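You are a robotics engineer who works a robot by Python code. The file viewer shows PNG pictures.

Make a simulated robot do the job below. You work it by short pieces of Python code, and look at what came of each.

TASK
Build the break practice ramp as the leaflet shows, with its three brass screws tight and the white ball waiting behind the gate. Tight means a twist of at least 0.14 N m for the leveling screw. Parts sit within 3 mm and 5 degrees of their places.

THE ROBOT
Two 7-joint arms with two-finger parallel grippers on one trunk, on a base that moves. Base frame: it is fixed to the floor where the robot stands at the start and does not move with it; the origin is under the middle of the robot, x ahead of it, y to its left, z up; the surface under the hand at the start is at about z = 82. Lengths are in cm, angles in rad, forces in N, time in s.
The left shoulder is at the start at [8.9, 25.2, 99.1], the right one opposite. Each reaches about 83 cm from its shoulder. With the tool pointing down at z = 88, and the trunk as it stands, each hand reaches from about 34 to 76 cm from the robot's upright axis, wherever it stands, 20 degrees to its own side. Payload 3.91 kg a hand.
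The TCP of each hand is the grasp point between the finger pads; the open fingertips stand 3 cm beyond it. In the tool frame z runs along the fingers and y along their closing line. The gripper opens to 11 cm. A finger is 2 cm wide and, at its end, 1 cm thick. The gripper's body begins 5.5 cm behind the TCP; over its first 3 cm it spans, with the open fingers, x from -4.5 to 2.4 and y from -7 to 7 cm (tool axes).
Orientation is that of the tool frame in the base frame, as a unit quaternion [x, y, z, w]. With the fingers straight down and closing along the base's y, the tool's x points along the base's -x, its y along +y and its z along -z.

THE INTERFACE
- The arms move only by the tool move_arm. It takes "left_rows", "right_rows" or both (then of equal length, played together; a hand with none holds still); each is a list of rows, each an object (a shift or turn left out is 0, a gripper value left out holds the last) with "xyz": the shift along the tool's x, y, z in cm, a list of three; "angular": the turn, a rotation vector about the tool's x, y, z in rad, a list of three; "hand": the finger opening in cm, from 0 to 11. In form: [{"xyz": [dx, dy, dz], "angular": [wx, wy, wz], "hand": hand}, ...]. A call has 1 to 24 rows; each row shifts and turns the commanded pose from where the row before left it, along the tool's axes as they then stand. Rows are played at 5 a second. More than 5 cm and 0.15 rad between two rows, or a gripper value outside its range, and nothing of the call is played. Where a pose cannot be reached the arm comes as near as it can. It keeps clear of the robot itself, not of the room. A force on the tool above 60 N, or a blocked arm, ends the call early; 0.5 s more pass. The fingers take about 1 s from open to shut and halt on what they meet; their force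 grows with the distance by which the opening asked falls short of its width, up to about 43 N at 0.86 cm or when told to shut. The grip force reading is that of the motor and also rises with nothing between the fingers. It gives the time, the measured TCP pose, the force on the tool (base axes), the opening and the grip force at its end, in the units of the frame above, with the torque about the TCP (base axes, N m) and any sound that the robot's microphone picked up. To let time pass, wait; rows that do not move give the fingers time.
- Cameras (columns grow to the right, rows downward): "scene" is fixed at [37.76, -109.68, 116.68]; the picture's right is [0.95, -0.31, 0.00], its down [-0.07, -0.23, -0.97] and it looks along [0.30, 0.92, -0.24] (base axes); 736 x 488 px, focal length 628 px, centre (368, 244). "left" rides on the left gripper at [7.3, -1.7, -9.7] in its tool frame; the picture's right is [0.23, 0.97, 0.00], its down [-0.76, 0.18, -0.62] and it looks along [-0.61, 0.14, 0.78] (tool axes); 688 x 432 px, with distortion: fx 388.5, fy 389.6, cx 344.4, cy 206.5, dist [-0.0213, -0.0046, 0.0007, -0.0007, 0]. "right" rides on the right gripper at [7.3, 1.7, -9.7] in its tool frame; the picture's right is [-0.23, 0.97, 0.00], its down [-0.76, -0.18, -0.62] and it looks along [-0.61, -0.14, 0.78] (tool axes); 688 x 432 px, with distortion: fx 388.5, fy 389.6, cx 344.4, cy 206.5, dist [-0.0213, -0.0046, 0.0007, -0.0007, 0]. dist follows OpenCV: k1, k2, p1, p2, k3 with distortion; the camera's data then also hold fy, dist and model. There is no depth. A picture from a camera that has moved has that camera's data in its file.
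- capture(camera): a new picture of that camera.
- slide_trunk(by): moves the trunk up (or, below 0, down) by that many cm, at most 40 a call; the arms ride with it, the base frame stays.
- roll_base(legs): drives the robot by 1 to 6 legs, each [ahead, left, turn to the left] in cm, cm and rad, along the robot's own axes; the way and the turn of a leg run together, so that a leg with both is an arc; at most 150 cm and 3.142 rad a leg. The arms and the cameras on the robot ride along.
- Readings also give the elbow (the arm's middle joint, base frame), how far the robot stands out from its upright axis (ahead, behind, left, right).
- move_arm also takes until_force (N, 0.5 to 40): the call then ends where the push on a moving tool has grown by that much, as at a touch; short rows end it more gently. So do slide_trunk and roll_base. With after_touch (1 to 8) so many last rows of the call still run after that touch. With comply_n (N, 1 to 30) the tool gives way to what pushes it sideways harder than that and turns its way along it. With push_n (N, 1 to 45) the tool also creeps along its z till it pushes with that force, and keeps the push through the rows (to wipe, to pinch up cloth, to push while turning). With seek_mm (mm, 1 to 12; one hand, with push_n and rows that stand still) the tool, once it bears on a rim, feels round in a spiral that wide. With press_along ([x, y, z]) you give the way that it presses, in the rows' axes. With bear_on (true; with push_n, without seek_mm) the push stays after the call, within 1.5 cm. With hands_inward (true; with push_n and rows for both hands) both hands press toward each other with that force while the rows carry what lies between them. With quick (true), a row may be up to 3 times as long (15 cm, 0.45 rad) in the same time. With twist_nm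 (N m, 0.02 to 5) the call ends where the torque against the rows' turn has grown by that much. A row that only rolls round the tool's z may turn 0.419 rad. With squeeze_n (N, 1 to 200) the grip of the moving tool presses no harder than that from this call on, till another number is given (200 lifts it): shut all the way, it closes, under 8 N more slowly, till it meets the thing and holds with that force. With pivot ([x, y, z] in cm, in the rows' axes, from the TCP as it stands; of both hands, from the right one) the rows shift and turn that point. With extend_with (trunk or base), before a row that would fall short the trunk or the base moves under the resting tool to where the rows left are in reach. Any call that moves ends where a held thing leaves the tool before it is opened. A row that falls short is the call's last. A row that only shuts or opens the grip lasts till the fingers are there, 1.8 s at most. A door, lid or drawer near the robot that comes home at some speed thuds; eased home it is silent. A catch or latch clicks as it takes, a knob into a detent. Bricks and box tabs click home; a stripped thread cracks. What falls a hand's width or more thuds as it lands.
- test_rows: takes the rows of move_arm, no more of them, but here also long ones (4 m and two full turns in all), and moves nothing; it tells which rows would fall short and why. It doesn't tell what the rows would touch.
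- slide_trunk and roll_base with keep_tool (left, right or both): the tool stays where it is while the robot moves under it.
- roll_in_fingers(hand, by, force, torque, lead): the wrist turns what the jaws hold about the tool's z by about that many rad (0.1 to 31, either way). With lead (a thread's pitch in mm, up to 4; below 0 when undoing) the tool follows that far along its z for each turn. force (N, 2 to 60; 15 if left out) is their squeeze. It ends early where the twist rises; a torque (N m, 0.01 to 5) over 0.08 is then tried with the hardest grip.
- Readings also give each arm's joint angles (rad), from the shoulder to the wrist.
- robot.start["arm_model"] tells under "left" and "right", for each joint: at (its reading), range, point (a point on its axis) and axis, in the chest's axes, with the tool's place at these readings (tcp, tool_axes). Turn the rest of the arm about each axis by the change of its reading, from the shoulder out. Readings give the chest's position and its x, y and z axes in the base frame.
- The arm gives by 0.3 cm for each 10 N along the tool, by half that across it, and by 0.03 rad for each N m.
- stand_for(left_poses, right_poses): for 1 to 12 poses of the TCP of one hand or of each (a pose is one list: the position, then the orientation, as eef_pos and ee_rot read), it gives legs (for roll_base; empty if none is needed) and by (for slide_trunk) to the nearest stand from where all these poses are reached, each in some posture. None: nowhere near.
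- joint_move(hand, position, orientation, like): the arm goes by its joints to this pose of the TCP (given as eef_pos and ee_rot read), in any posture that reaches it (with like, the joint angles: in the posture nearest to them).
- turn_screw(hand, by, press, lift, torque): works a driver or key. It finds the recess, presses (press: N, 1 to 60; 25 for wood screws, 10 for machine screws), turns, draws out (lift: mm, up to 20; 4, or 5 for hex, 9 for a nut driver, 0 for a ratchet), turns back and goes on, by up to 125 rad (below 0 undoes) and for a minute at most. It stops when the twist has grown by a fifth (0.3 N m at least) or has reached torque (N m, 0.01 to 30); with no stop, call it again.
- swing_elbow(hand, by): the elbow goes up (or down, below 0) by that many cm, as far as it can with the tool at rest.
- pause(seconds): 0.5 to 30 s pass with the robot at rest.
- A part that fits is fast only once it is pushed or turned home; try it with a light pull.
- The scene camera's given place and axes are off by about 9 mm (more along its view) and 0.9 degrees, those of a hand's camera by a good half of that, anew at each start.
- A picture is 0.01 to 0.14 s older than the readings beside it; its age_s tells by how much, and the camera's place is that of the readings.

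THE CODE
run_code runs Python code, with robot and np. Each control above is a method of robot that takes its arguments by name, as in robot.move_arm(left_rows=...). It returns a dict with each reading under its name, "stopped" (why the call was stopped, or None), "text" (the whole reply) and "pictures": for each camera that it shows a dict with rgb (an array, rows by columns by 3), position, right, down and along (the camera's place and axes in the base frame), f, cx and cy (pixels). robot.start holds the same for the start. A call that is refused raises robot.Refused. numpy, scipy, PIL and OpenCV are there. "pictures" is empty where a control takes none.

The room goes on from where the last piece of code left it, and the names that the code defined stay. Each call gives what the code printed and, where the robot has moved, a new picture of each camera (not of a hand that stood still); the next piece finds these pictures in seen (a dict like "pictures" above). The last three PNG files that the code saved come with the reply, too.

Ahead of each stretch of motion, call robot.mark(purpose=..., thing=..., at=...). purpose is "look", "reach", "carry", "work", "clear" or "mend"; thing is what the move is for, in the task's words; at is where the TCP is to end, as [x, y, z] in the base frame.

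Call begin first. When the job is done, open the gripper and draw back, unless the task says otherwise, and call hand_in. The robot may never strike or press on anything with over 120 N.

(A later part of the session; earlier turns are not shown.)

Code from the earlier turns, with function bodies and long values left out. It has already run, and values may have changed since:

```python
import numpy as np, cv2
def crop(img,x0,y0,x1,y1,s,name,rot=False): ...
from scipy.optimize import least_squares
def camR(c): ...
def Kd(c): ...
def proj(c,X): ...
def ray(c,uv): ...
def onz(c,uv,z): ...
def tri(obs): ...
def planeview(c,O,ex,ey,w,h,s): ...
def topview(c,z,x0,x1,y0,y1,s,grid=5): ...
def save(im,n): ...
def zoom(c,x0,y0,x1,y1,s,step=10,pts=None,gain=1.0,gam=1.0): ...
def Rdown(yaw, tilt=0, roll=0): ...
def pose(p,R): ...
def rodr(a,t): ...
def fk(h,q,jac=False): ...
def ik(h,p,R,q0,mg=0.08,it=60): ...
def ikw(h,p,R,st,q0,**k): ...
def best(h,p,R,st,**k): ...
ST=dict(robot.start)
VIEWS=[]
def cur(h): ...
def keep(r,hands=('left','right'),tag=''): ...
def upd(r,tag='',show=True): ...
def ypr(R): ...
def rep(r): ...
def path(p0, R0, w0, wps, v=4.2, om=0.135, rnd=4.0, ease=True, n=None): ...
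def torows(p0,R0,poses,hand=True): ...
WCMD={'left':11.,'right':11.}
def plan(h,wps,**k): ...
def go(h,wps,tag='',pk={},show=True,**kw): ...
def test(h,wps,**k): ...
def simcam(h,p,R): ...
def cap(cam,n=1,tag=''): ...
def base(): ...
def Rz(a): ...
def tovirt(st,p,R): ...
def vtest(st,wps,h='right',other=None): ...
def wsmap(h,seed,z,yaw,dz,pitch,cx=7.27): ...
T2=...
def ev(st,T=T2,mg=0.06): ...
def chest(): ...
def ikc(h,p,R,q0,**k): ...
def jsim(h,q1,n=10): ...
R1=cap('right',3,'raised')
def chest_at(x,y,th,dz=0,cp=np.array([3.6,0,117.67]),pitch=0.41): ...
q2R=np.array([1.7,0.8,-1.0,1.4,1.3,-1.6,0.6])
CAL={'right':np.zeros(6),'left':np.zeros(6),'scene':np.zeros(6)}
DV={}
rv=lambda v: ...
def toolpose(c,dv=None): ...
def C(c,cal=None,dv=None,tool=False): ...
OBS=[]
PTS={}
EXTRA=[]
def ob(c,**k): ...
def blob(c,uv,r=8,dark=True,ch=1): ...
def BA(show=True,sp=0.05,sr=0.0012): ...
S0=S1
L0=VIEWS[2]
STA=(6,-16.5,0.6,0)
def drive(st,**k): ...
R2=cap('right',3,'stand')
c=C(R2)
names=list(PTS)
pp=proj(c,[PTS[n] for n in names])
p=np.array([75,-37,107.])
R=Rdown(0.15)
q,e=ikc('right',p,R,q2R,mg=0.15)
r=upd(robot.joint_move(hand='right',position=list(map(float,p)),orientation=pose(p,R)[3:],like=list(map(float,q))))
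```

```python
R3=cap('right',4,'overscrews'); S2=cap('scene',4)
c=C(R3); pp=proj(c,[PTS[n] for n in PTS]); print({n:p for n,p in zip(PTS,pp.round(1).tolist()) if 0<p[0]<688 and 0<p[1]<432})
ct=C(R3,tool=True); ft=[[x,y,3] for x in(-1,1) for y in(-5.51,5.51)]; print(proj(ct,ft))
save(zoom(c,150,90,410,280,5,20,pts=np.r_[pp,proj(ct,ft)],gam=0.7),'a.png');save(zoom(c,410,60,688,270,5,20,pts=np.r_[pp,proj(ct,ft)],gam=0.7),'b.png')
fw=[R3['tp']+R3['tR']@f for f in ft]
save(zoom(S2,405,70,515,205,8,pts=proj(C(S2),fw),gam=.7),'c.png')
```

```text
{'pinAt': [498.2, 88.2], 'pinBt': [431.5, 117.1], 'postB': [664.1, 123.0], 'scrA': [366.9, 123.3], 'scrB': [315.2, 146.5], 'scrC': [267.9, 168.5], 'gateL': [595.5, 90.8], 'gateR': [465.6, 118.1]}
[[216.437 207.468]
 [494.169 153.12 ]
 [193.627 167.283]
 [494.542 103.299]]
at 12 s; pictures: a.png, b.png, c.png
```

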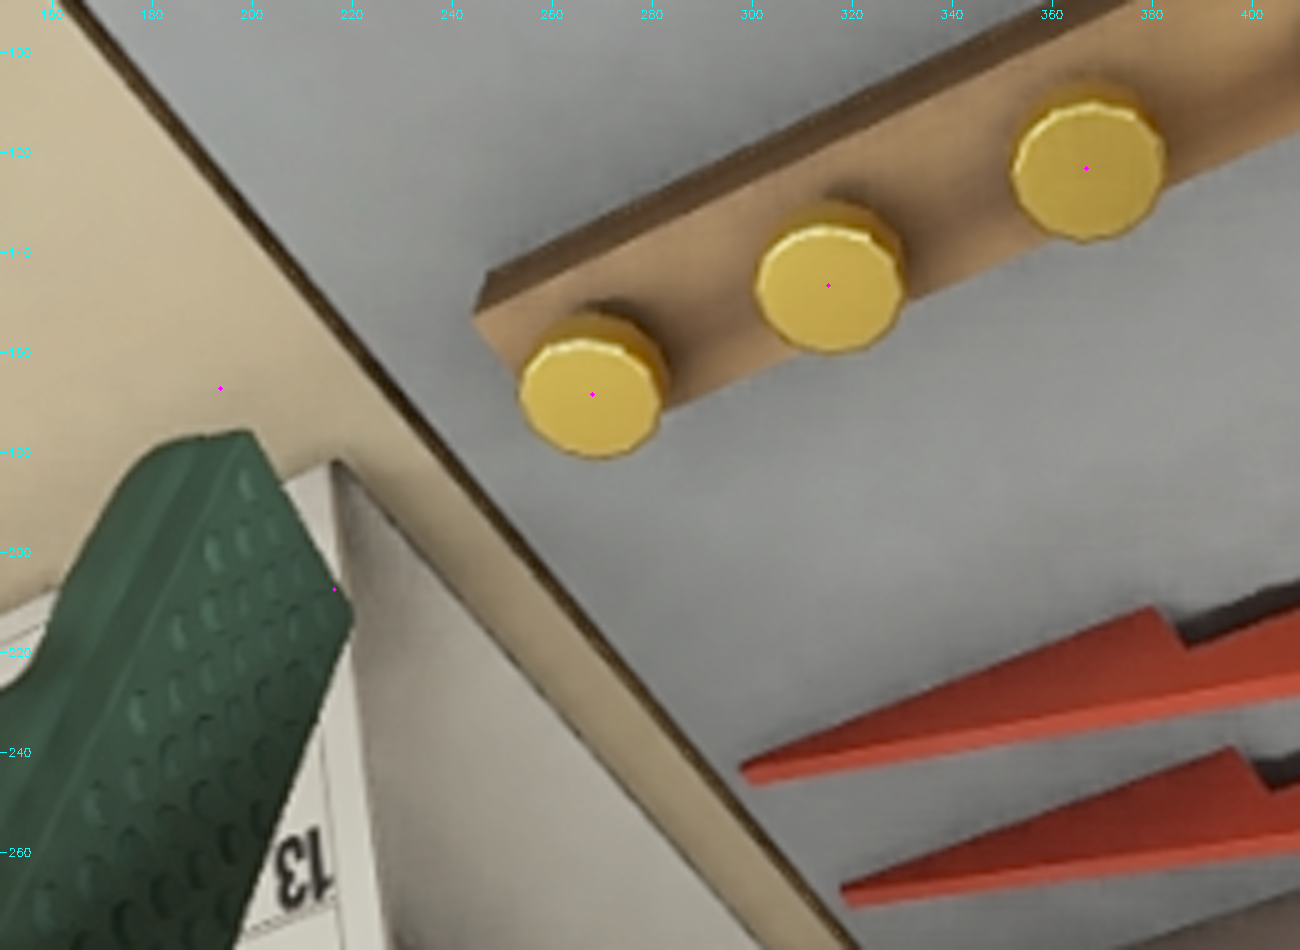

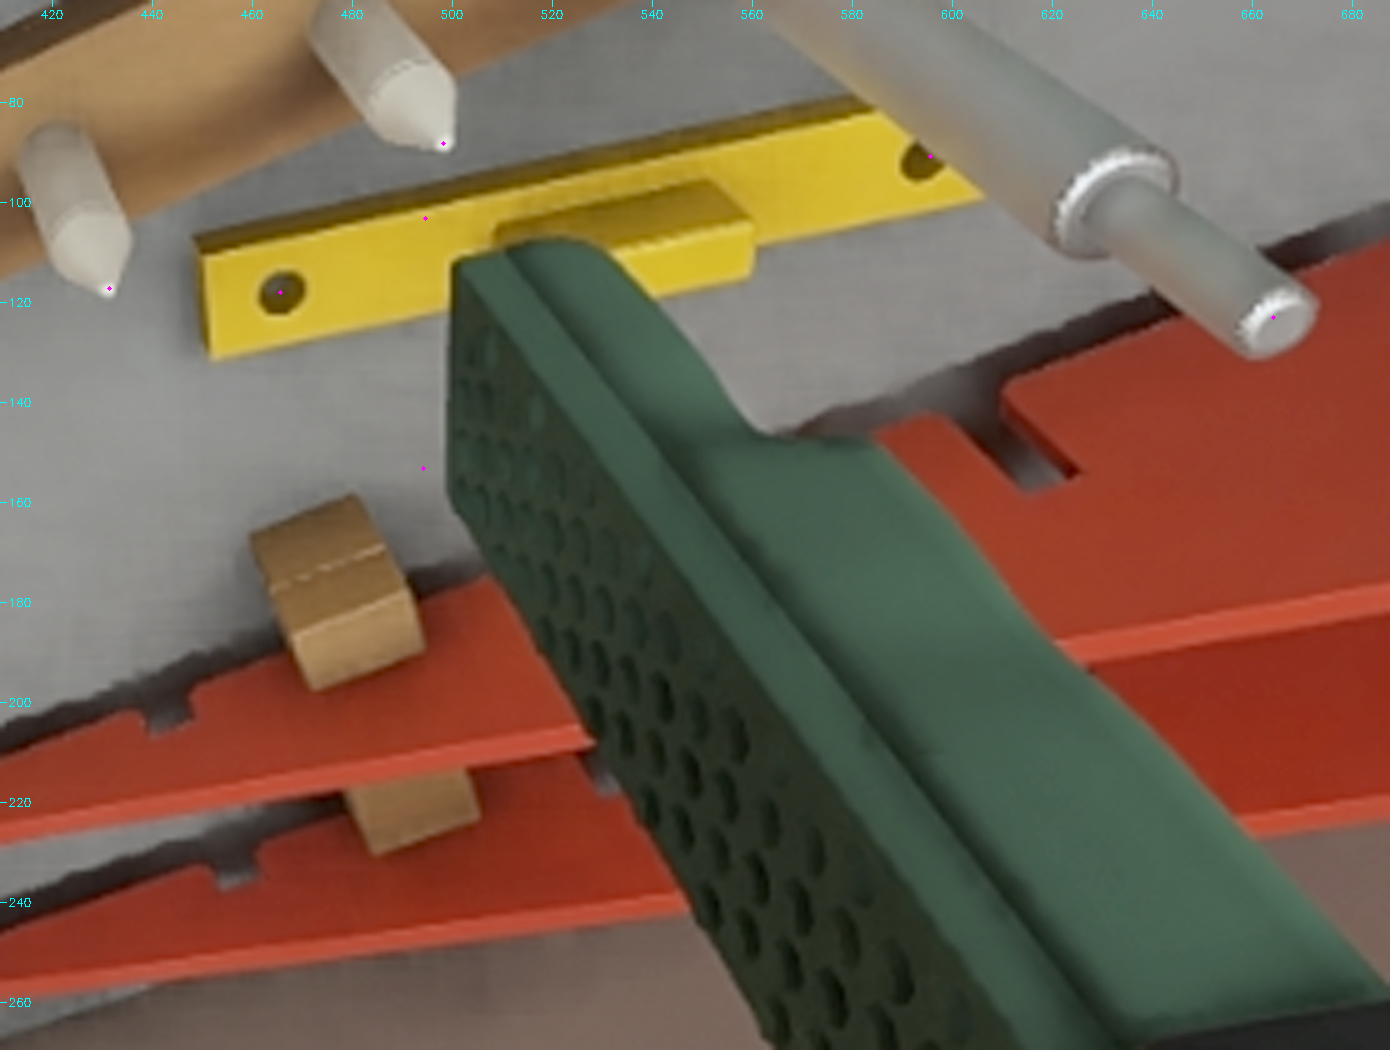

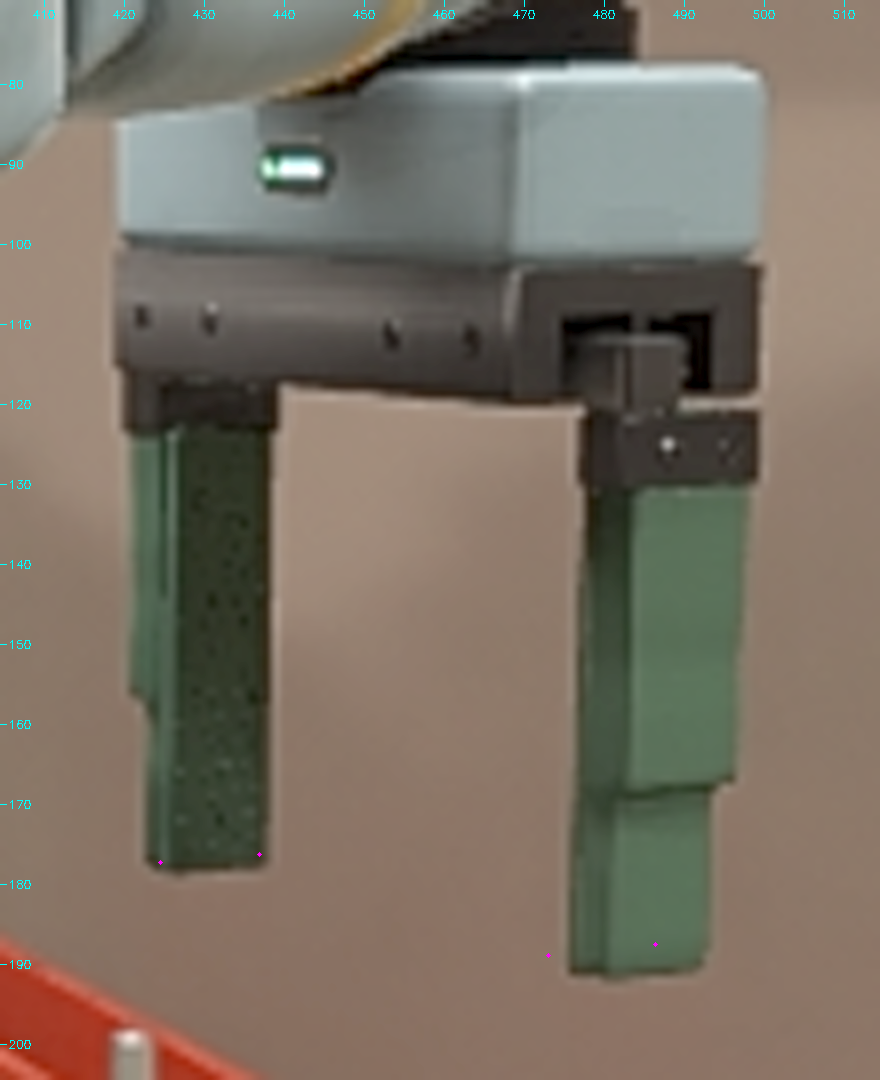

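```python
XP=['fin'];PTS['fin']=np.array([1.,0,3.])
FOBS=[]  # (view id, hand view id, sx, sy, uv, sigma)
def fob(c,hv,sx,sy,uv,s=0.8): FOBS.append((c['id'],hv['id'],sx,sy,np.array(uv,float),s))
def finres(D,cal):
    a,dy,zt=D['fin'];r=[np.array([(a-1)/.1,dy/.08,(zt-3)/.08])]
    for v,hv,sx,sy,uv,s in FOBS:
        H=VIEWS[hv]; X=np.array([sx*a,sy*(H['w']/2+dy),zt])
        if v==hv: r.append((proj(C(v,cal,tool=True),X)-uv)/s)
        else: r.append((proj(C(v,cal),H['tp']+H['tR']@X)-uv)/s)
    return np.concatenate(r)
EXTRA[:]=[finres]
def BA(show=True,sp=0.05,sr=0.0012):
    cnt={}
    for o in OBS: cnt.setdefault(o[1],set()).add(o[0])
    names=sorted({n for n in cnt if len(cnt[n])>1}|set(XP))
    obs=[o for o in OBS if o[1] in names]
    for n in names:
        if n not in PTS: PTS[n]=tri([(C(o[0]),o[2]) for o in obs if o[1]==n])[0]
    vids=sorted({o[0] for o in obs if VIEWS[o[0]]['cam']!='scene'}); allv=sorted({o[0] for o in obs})
    cams=['right','left','scene']
    x0=np.r_[np.concatenate([CAL[k] for k in cams]),np.concatenate([DV.get(v,np.zeros(6)) for v in vids]),np.concatenate([PTS[n] for n in names])]
    nv=len(vids);ix={n:i for i,n in enumerate(names)}
    byv={v:[o for o in obs if o[0]==v] for v in allv}
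    byv={v:([ix[o[1]] for o in os_],np.array([o[2] for o in os_]),np.array([o[3] for o in os_])[:,None]) for v,os_ in byv.items()}
    Xi=x0[18+6*nv:].copy()
    def un(x): return {k:x[6*i:6*i+6] for i,k in enumerate(cams)},{v:x[18+6*i:24+6*i] for i,v in enumerate(vids)},x[18+6*nv:].reshape(-1,3)
    cache={}
    def f(x):
        cal,dv,X=un(x);r=[]
        for v,(ii,uv,s) in byv.items():
            key=np.r_[cal[VIEWS[v]['cam']],dv.get(v,[]),X[ii].ravel()].tobytes()
            if (v,key) not in cache: cache[v,key]=((np.nan_to_num(proj(C(v,cal,dv.get(v)),X[ii]))-uv)/s).ravel()
            r.append(cache[v,key])
        r.append(x[:18]/np.array(([.3]*3+[.006]*3)*2+[.7]*3+[.012]*3))
        r.append(x[18:18+6*nv]/np.tile([sp]*3+[sr]*3,nv))
        r.append((X.ravel()-Xi)/20)
        D=dict(zip(names,X))
        for j,e in enumerate(EXTRA):
            if e is finres:
                key=np.r_[x[:18],D['fin']].tobytes()
                if ('f',key) not in cache: cache['f',key]=e(D,cal)
                r.append(cache['f',key])
            else: r.append(np.ravel(e(D,cal)))
        return np.concatenate(r)
    s=least_squares(f,x0,loss='soft_l1',f_scale=2,x_scale='jac',max_nfev=15)
    cal,dv,X=un(s.x);CAL.update(cal);DV.update(dv);PTS.update(zip(names,X))
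    sd=np.sqrt(np.diag(np.linalg.inv(s.jac.T@s.jac)))
    if show:
        for i,k in enumerate(cams):print(k,CAL[k][:3],CAL[k][3:]*1000,'sd',sd[6*i:6*i+3],sd[6*i+3:6*i+6]*1000)
        for n in names:
            if show is True or n in show: print('%-8s'%n,PTS[n],'sd',sd[18+6*nv+3*ix[n]:][:3].round(2),' '.join('%d:%.1f'%(o[0],np.linalg.norm(proj(C(o[0]),PTS[n])-o[2])) for o in obs if o[1]==n))
        print('cost',round(s.cost,1),'n',len(obs),'fin',finres(PTS,CAL).round(1))
for sx,sy,uv in[(1,-1,(199.5,175.3)),(-1,-1,(220.6,212.5)),(1,1,(499.8,111.5)),(-1,1,(499,158.8))]: fob(R3,R3,sx,sy,uv)
for sx,sy,uv in[(1,1,(425.7,178.6)),(-1,1,(438,177.8)),(1,-1,(475.7,191))]: fob(S2,R3,sx,sy,uv)
ob(R3,scrA=(367.4,123.7),scrB=(315.5,147.1),scrC=(267.7,169.2),pinAt=(498.6,88.6),pinBt=(431.6,117.6),postB=(664.9,123.9),gateR=(465.9,118.1),gateL=(594.3,91.6,1))
BA(); print({k:v for k,v in DV.items()})
```

```text
right [ 0.628 -0.069  0.462] [ -6.353 -13.045   2.599] sd [0.067 0.044 0.121] [2.206 2.228 1.912]
left [-0.192 -0.091 -0.44 ] [ 5.055 -7.226  1.091] sd [0.26  0.245 0.349] [5.179 5.644 5.032]
scene [ 0.56  -0.189  0.577] [ -9.433   9.542 -16.081] sd [0.31  0.234 0.41 ] [4.157 4.605 3.257]
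col1     [67.137 -9.739 83.2  ] sd [0.13 0.1  0.19] 7:0.3 6:0.1 2:0.3 8:0.5
col2     [75.484 -4.141 83.307] sd [0.16 0.15 0.23] 8:0.3 7:0.4
fin      [0.967 0.067 3.006] sd [0.02 0.04 0.08] 
gateL    [ 82.701 -14.931  83.077] sd [0.14 0.13 0.19] 8:0.2 7:0.2 9:0.5
gateR    [ 84.47  -26.362  83.014] sd [0.12 0.11 0.17] 8:0.1 7:0.3 9:0.2
h2       [45.157 17.391 84.142] sd [0.15 0.24 0.31] 7:0.5 8:0.2
h3       [ 49.034 -19.879  83.991] sd [0.11 0.08 0.18] 7:0.4 1:0.1 6:0.1
lev      [67.27  -3.037 84.598] sd [0.14 0.12 0.2 ] 7:0.4 2:1.1 8:0.2
lfBR     [62.104  4.481 82.446] sd [0.16 0.15 0.27] 7:1.3 6:1.8 2:0.6 8:0.9
pinAt    [ 79.068 -26.087  89.097] sd [0.1  0.09 0.15] 7:0.1 6:0.7 8:0.3 9:0.0
pinBt    [ 80.992 -30.864  89.094] sd [0.1  0.09 0.15] 7:0.0 6:0.1 8:0.1 9:0.0
pinF     [ 63.46  -21.404  84.033] sd [0.11 0.08 0.15] 7:0.2 1:0.3 6:0.1 8:0.3
pinN     [ 52.96  -26.326  83.995] sd [0.11 0.08 0.16] 7:0.0 1:0.2 6:0.3
postA    [ 75.199 -16.399  99.084] sd [0.11 0.08 0.15] 7:0.1 6:0.2 8:0.2
postB    [ 77.096 -21.237  99.094] sd [0.08 0.08 0.13] 7:0.2 6:0.1 8:0.2 9:0.0
s3       [49.805 -6.296 84.02 ] sd [0.17 0.19 0.27] 7:0.4 1:0.2
s4       [ 53.277 -13.437  83.983] sd [0.14 0.12 0.24] 7:0.3 6:0.1
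s5       [ 56.667 -20.729  84.011] sd [0.14 0.1  0.2 ] 7:0.1 1:0.3 6:0.1
scrA     [ 82.979 -35.703  85.458] sd [0.1  0.09 0.15] 7:0.1 6:0.2 8:0.2 9:0.2
scrB     [ 84.874 -40.518  85.521] sd [0.11 0.09 0.15] 7:0.0 6:0.2 8:0.2 9:0.1
scrC     [ 86.86  -45.322  85.507] sd [0.11 0.1  0.15] 7:0.2 6:0.4 8:0.2 9:0.2
sockF    [49.379  8.411 87.033] sd [0.13 0.18 0.27] 8:0.1 7:0.2
cost 18.6 n 67 fin [-0.3  0.8  0.1 -0.2 -0.4  0.3  0.3 -0.1  0.1 -0.1 -0.5  0.5 -0.1 -0.  -0.5 -0.2 -0.5]
{1: array([ 0.026, -0.003,  0.023,  0.   , -0.001, -0.   ]), 2: array([ 0.005, -0.003,  0.01 , -0.   , -0.   , -0.   ]), 6: array([-0.011, -0.019, -0.006, -0.001,  0.   , -0.   ]), 8: array([-0.018,  0.029, -0.011,  0.001,  0.   ,  0.   ]), 9: array([ 0.003, -0.001,  0.007,  0.   , -0.   , -0.   ])}
at 12 s; pictures: none, as the robot has not moved
```

```python
A=PTS['scrA'].copy()
wp=[([A[0],A[1],90.0],Rdown(0.39),4.2)]
test('right',wp)
r=go('right',wp)
print(ST['right_joint angles'],ST['right_elbow'],ST['chest position'])
R4=cap('right',3,'preA');S3=cap('scene',3)
c=C(R4); pp=proj(c,[PTS[n] for n in PTS]); print({n:p for n,p in zip(PTS,pp.round(1).tolist()) if 0<p[0]<688 and 0<p[1]<432})
def tips(c):
    a,dy,zt=PTS['fin']; return proj(C(c,tool=True),[[x*a,y*(c['w']/2+dy),zt] for x in(-1,1) for y in(-1,1)])
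save(zoom(c,150,0,520,240,4,20,pts=np.r_[pp,tips(R4)]),'a.png')
```

```text
7 rows: every row is in reach
t=14.0 stopped=None
 right p=[ 82.89 -35.79  89.91] ypr=[ 0.397 -0.002  0.002] w=4.16 g=0.0 F=[0.7, 0.6, 0.4] T=[0.0, 0.0, -0.02]
  > right joints allow a turn about the tool's z of: [2.793, -2.967]
[1.637, 1.105, -1.258, 1.019, 1.442, -1.494, 0.103] [54.77, -48.0, 111.7] [8.79, -14.13, 117.61]
{'pinAt': [682.1, 145.7], 'pinBt': [511.4, 176.1], 'scrA': [348.5, 149.2], 'scrB': [228.5, 173.0], 'scrC': [119.4, 195.7], 'gateR': [523.2, 175.0]}
at 14 s; pictures: scene, right, a.png
```

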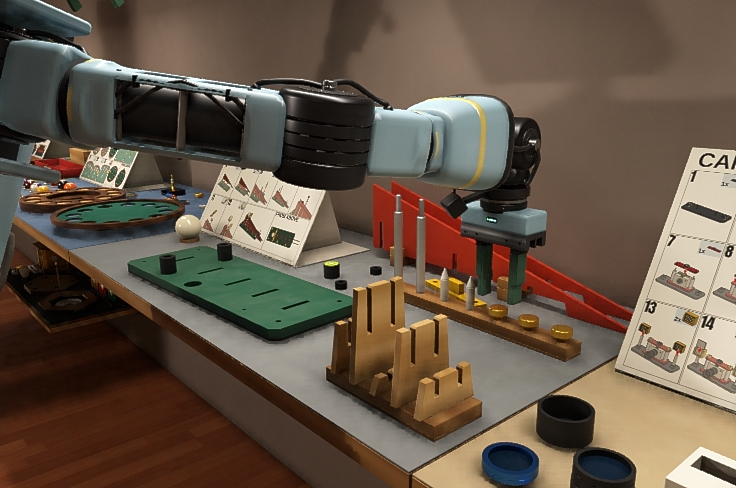

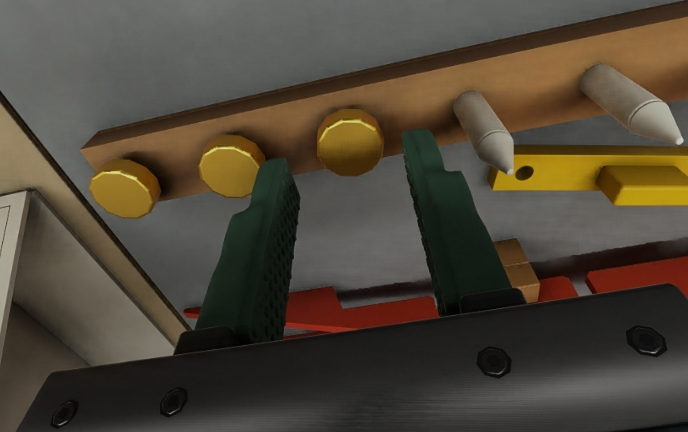

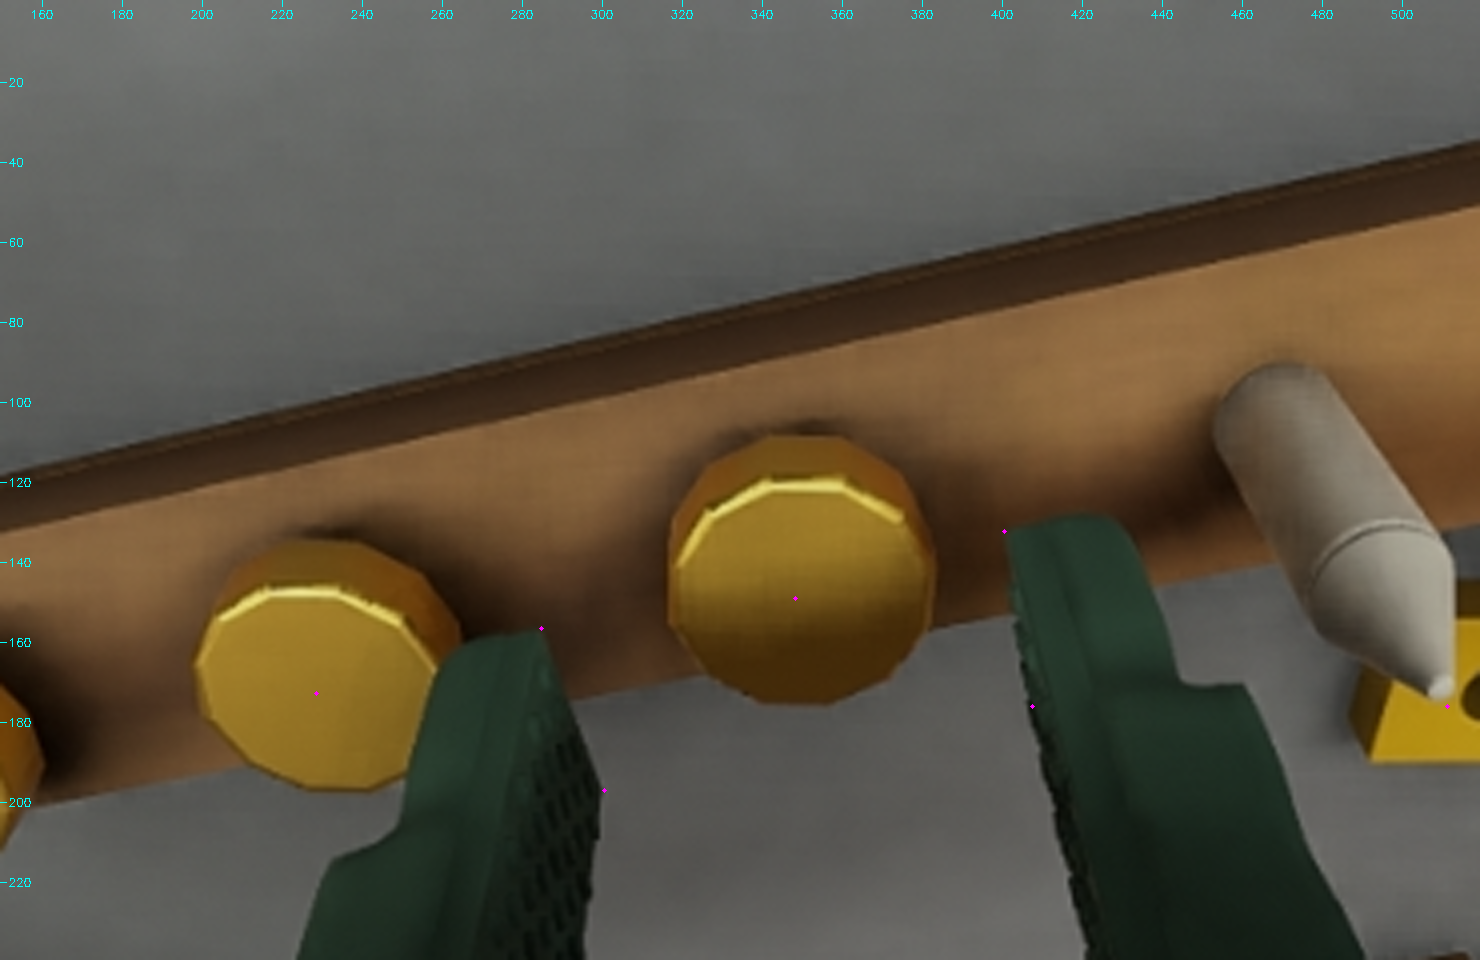

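```python
ob(R4,scrA=(350,148.3),scrB=(229.5,172.3,1),pinBt=(509.6,172,1.5),gateR=blob(R4,(525,172),14,ch=0))
fob(R4,R4,1,-1,(285,157.3));fob(R4,R4,-1,-1,(300.3,198));fob(R4,R4,1,1,(400.7,131.3))
BA(['scrA','scrB','scrC','h3','fin','pinBt','gateR']); print(DV[R4['id']])
def circ(p,r,n=48): t=np.linspace(0,2*np.pi,n); return np.array(p)+np.c_[r*np.cos(t),r*np.sin(t),0*t]
def draw(c,polys,box,s=5,gam=0.8,step=20,pts=None):
    x0,y0,x1,y1=[int(v) for v in box]; x0=max(0,x0);y0=max(0,y0)
    im=zoom(c,x0,y0,x1,y1,s,step,gam=gam,pts=pts)
    for P_ in polys:
        uv=proj(c,np.array(P_,float)); uv=uv[np.isfinite(uv).all(1)]
        if len(uv)>1: cv2.polylines(im,[np.round(((uv-[x0,y0]+.5)*s-.5)*16).astype(np.int32)],False,(255,0,255),1,cv2.LINE_AA,4)
    return im
A=PTS['scrA']
save(draw(C(R4),[circ(PTS[n]+[0,0,dz],1.3) for n in('scrA','scrB','scrC') for dz in(-0.05,-0.9)],(70,90,410,230),4),'a.png')
save(draw(C(S3),[circ(PTS[n]+[0,0,dz],r_) for n in('scrA','scrB','scrC') for dz,r_ in((-0.05,1.3),(-.9,1.3),(-1.5,.7))],(470,280,590,365),10,step=10),'b.png')
```

```text
right [ 0.639 -0.083  0.426] [ -7.545 -12.1     2.552] sd [0.048 0.03  0.101] [1.724 1.718 1.593]
left [-0.175 -0.087 -0.428] [ 4.974 -6.766  1.108] sd [0.255 0.244 0.344] [5.143 5.515 5.021]
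scene [ 0.608 -0.219  0.625] [ -9.064  11.814 -15.657] sd [0.288 0.216 0.373] [3.719 3.776 2.942]
fin      [0.975 0.08  3.007] sd [0.01 0.02 0.08] 
gateR    [ 84.385 -26.334  82.977] sd [0.08 0.08 0.14] 8:0.2 7:0.5 9:0.3 11:0.4
h3       [ 48.976 -19.854  84.037] sd [0.09 0.07 0.17] 7:0.4 1:0.2 6:0.1
pinBt    [ 80.966 -30.86   89.011] sd [0.08 0.07 0.13] 7:0.4 6:0.3 8:0.3 9:0.3 11:1.6
scrA     [ 82.948 -35.66   85.438] sd [0.08 0.05 0.14] 7:0.2 6:0.3 8:0.3 9:0.2 11:0.3
scrB     [ 84.847 -40.5    85.49 ] sd [0.08 0.06 0.13] 7:0.1 6:0.3 8:0.1 9:0.1 11:0.5
scrC     [ 86.822 -45.307  85.462] sd [0.09 0.07 0.14] 7:0.2 6:0.4 8:0.2 9:0.3
cost 22.5 n 71 fin [-0.2  1.   0.1 -0.3 -0.3  0.4  0.7 -0.1 -0.1 -0.1 -0.3  0.5 -0.2  0.1 -0.5 -0.2 -0.6 -0.4 -0.7  0.2 -0.8  0.2  1.1]
[ 0.011 -0.004  0.02   0.    -0.    -0.   ]
at 14 s; pictures: a.png, b.png
```

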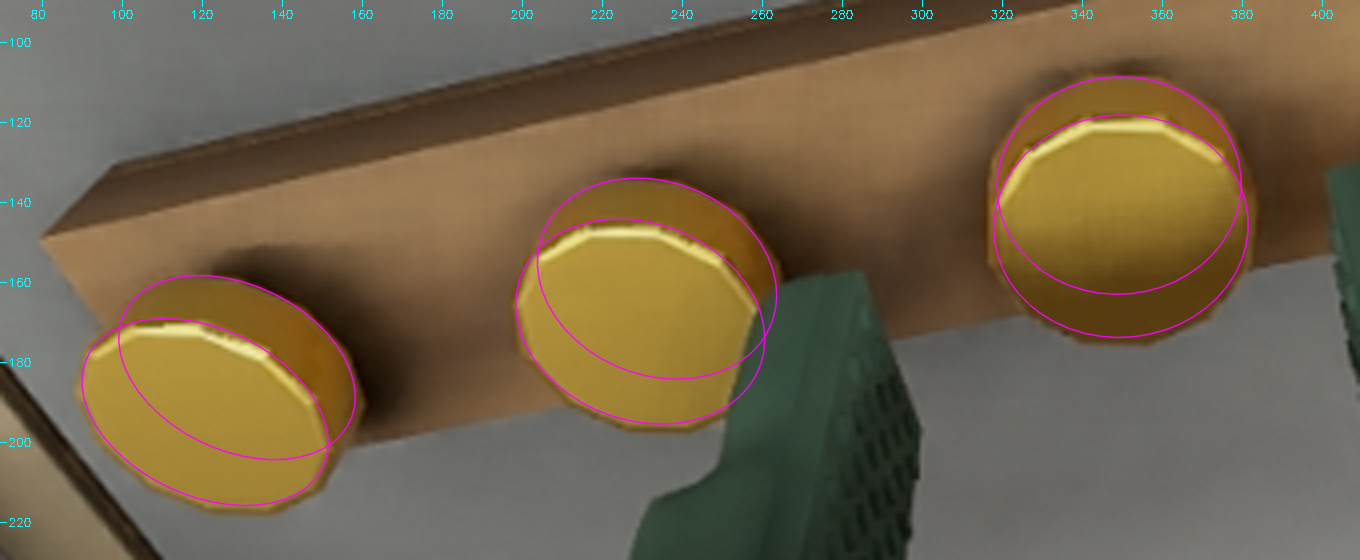

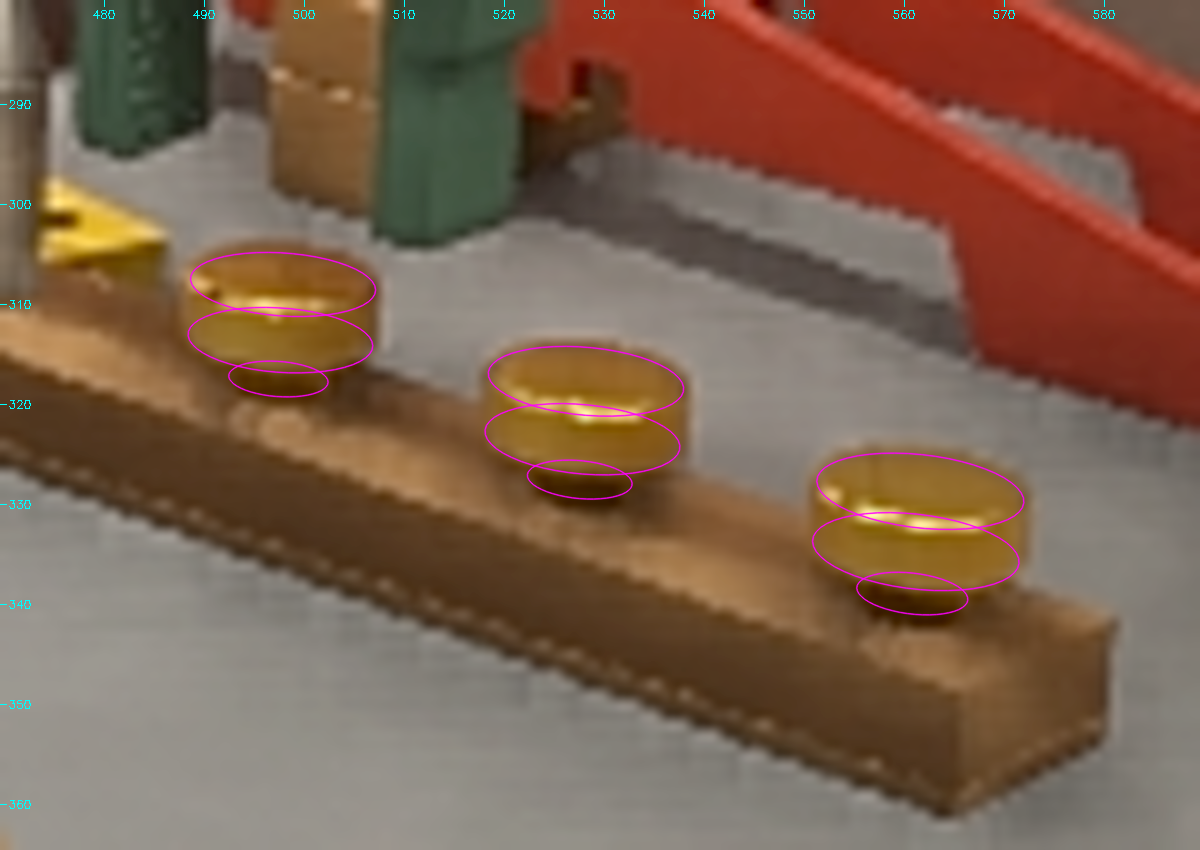

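```python
c=C(R4)
for n,uvs in[('scrA',[(341,119.5),(361,119),(326,127),(375.5,128),(339,175),(358,175.5)]),('scrB',[(216.5,146.5),(234,146),(251,154.5),(204,153.5),(224,197),(242,197)]),('scrC',[(103,171),(119,170.5),(137,178),(148,189),(123,217),(138,217)])]:
    d=np.array([onz(c,uv,85.42)-PTS[n] for uv in uvs]); a=np.arctan2(d[:,1],d[:,0])
    print(n,np.linalg.norm(d[:,:2],axis=1),np.degrees(a)%30,'flat normal deg',np.degrees(np.angle(np.exp(12j*a).sum())/12+np.pi/12)%30)
```

```text
scrA [1.313 1.35  1.337 1.345 1.407 1.413] [24.996 21.146 24.316 21.004 20.69  24.409] flat normal deg 7.758988703371083
scrB [1.233 1.266 1.293 1.254 1.488 1.43 ] [24.773 21.613 17.616 25.776 18.902 20.824] flat normal deg 6.5501706015523755
scrC [1.262 1.282 1.299 1.307 1.415 1.397] [25.069 23.391 19.558 20.277 22.944 21.903] flat normal deg 7.189645702527758
at 14 s; pictures: none, as the robot has not moved
```

```python
A=PTS['scrA'];YS=np.radians(37.2)
r=go('right',[([A[0],A[1],87.35],Rdown(YS),3.8)],pk=dict(v=1.2))
r=upd(robot.move_arm(right_rows=[{'hand':0}],squeeze_n=30));WCMD['right']=0
R5=cap('right',2,'gripA')
save(draw(C(R5),[circ(PTS[n]+[0,0,dz],1.38) for n in('scrA',) for dz in(-0.05,-0.9)],(250,90,450,260),5),'a.png')
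H=PTS['h3']
wp=[([A[0],A[1],92],None,None),([70,-33,97],None,None),([H[0],H[1],92],Rdown(0.55),None)]
test('right',wp)
```

```text
t=15.3 stopped=None
 right p=[ 82.91 -35.4   87.37] ypr=[ 0.643  0.005 -0.004] w=3.86 g=0.0 F=[-0.6, 0.4, 0.0] T=[0.0, -0.01, 0.01]
  > right joints allow a turn about the tool's z of: [3.142, -2.793]
t=16.0 stopped=None
 right p=[ 82.92 -35.41  87.25] ypr=[ 0.643 -0.     0.   ] w=2.65 g=27.1 F=[2.0, -2.0, 0.5] T=[-0.07, -0.05, -0.01]
  > left_mean force: [-0.05, -0.46, 0.07]
  > right_mean force: [1.25, -0.95, 0.8]
  > right joints allow a turn about the tool's z of: [3.142, -2.793]
13 rows: every row is in reach
at 16 s; pictures: scene, right, a.png
```

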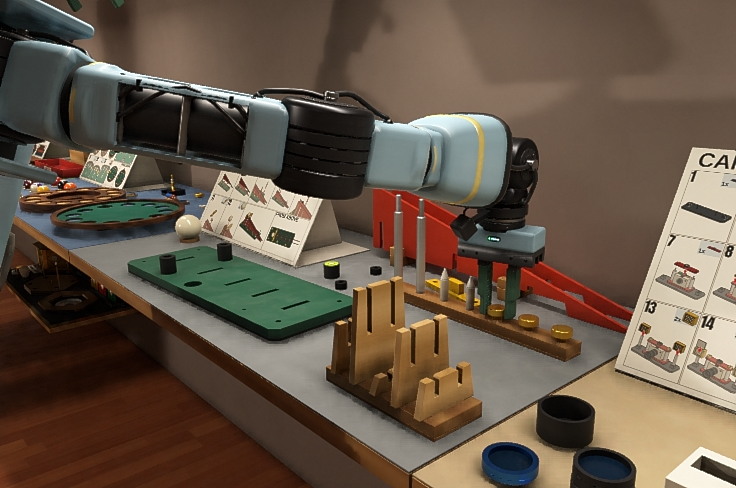

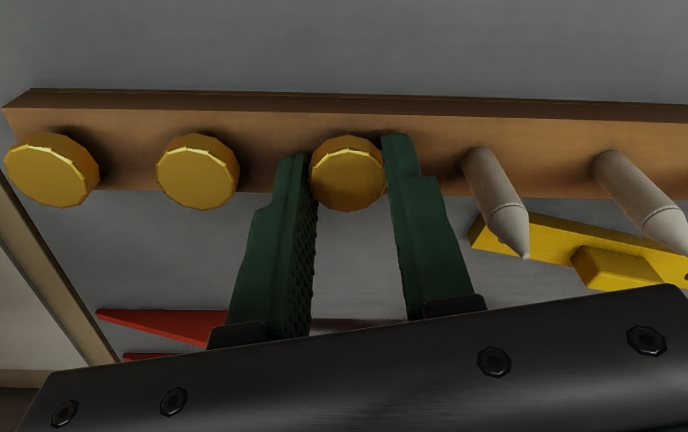

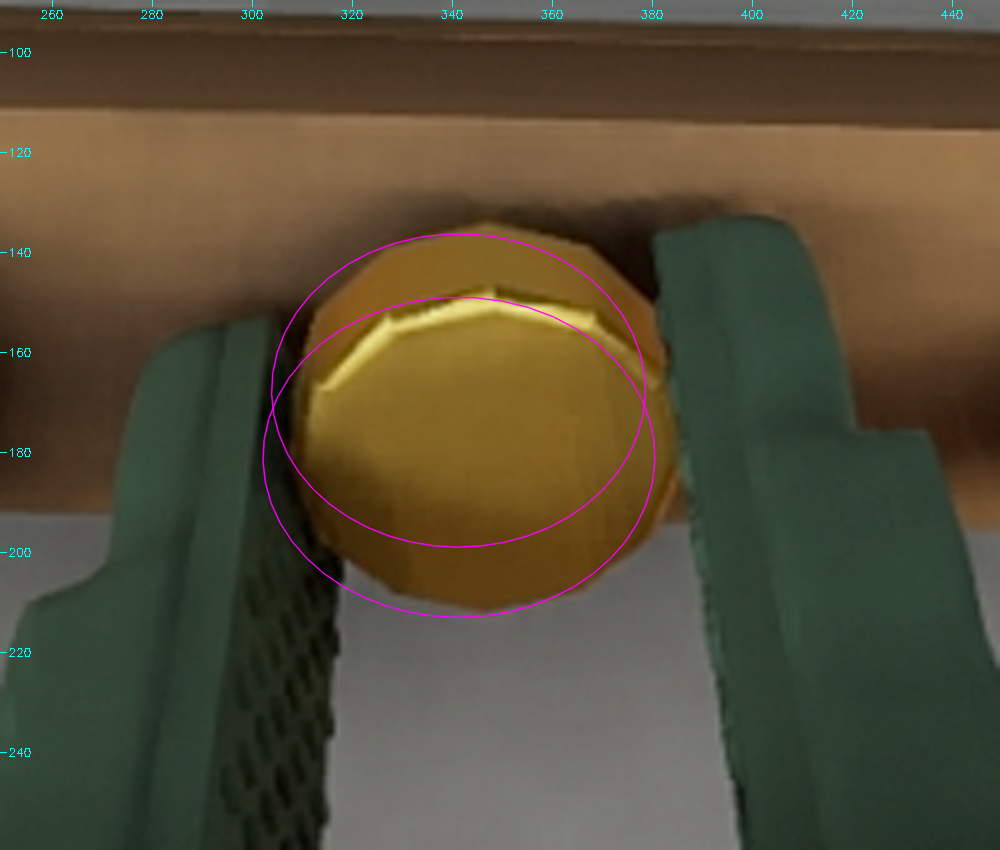

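```python
save(draw(C(R5),[circ(PTS[n]+[0,0,dz],1.38) for n in('scrA','scrB','scrC') for dz in(-0.1,-0.9)],(0,100,400,240),3.5),'a.png')
save(draw(C(R5),[circ(PTS['gateR'],.4),circ(PTS['pinBt'],.1)],(400,120,688,300),4),'b.png')
print(R5['position'],C(R5,{'right':np.zeros(6)})['position'],R4['position'],C(R4,{'right':np.zeros(6)})['position'])
```

```text
[ 76.02 -38.4   97.08] [ 76.058 -38.426  96.95 ] [ 75.4  -37.13  99.86] [ 75.534 -37.061  99.645]
at 16 s; pictures: a.png, b.png
```

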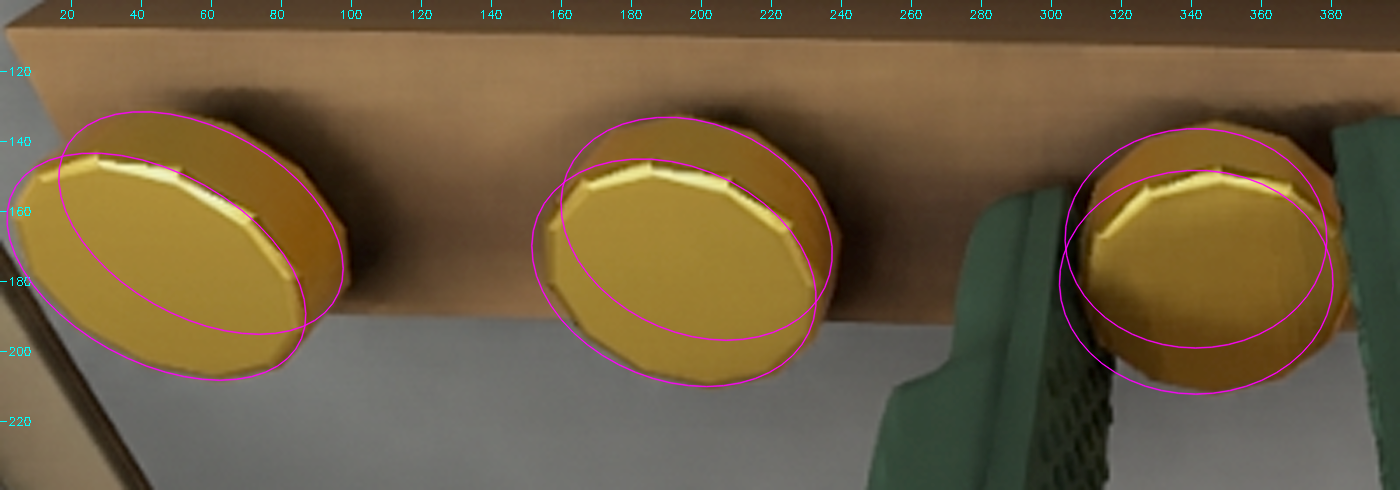

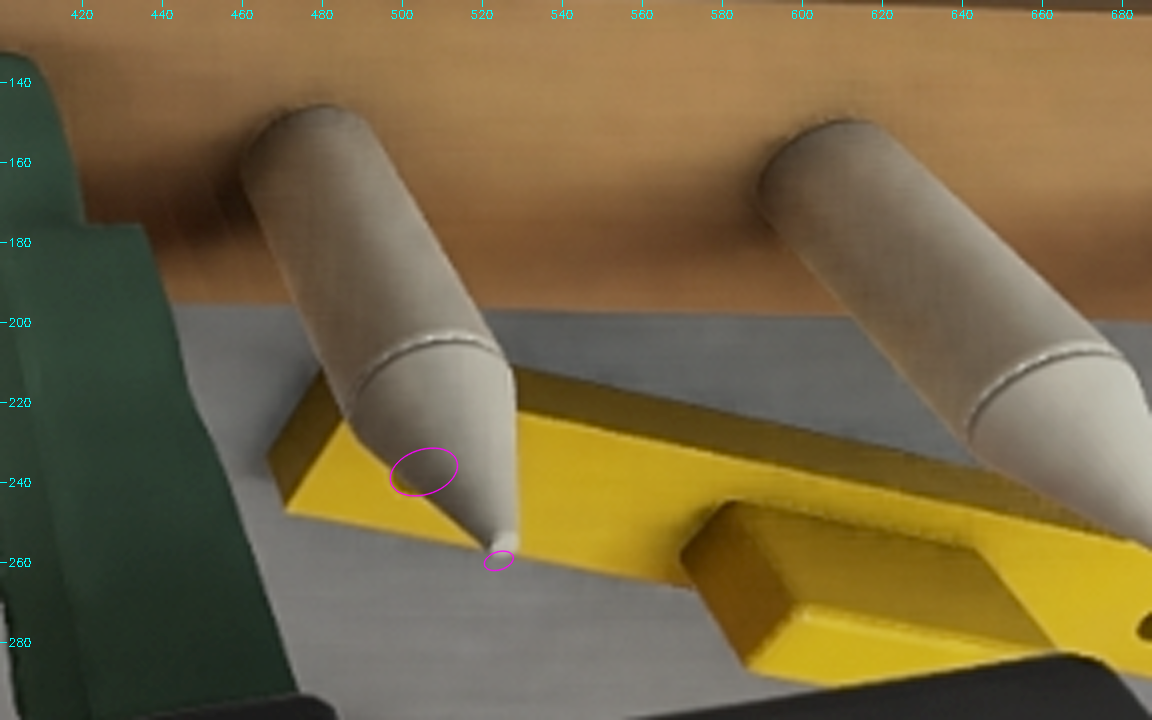

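```python
p,R=cur('right');H=PTS['h3']
robot.mark(purpose='carry',thing='brass screw',at=[H[0],H[1],88.3])
wp=[(p+[0,0,2.0],None,None),(p+[0,0,5.5],None,None),([70,-33,97],None,None),([H[0]+3,H[1]-2,94],Rdown(0.55),None),([H[0],H[1],90.8],Rdown(0.55),None)]
r=go('right',wp,pk=dict(v=3.6,rnd=3))
print(ST['right_joint angles'],ST['right_elbow'],ST['chest position'])
R6=cap('right',3,'overh3');S4=cap('scene',3)
c=C(R6)
save(draw(c,[circ(PTS[n],.35) for n in('h3','pinN','pinF')],(150,30,520,260),4),'a.png')
u=proj(C(S4),cur('right')[0]+[0,0,-3])
save(draw(C(S4),[],(u[0]-50,u[1]-40,u[0]+50,u[1]+40),10,step=10),'b.png')
```

```text
t=19.5 stopped=None
 right p=[ 49.06 -19.6   90.67] ypr=[ 0.555 -0.002  0.001] w=2.65 g=26.5 F=[0.5, 0.7, -0.3] T=[0.0, 0.01, -0.03]
  > right joints allow a turn about the tool's z of: [1.745, -4.189]
[1.524, 1.178, -1.339, 2.389, 1.316, -1.564, 1.239] [52.97, -50.21, 110.5] [8.83, -14.24, 117.7]
at 19 s; pictures: scene, right, a.png, b.png
```

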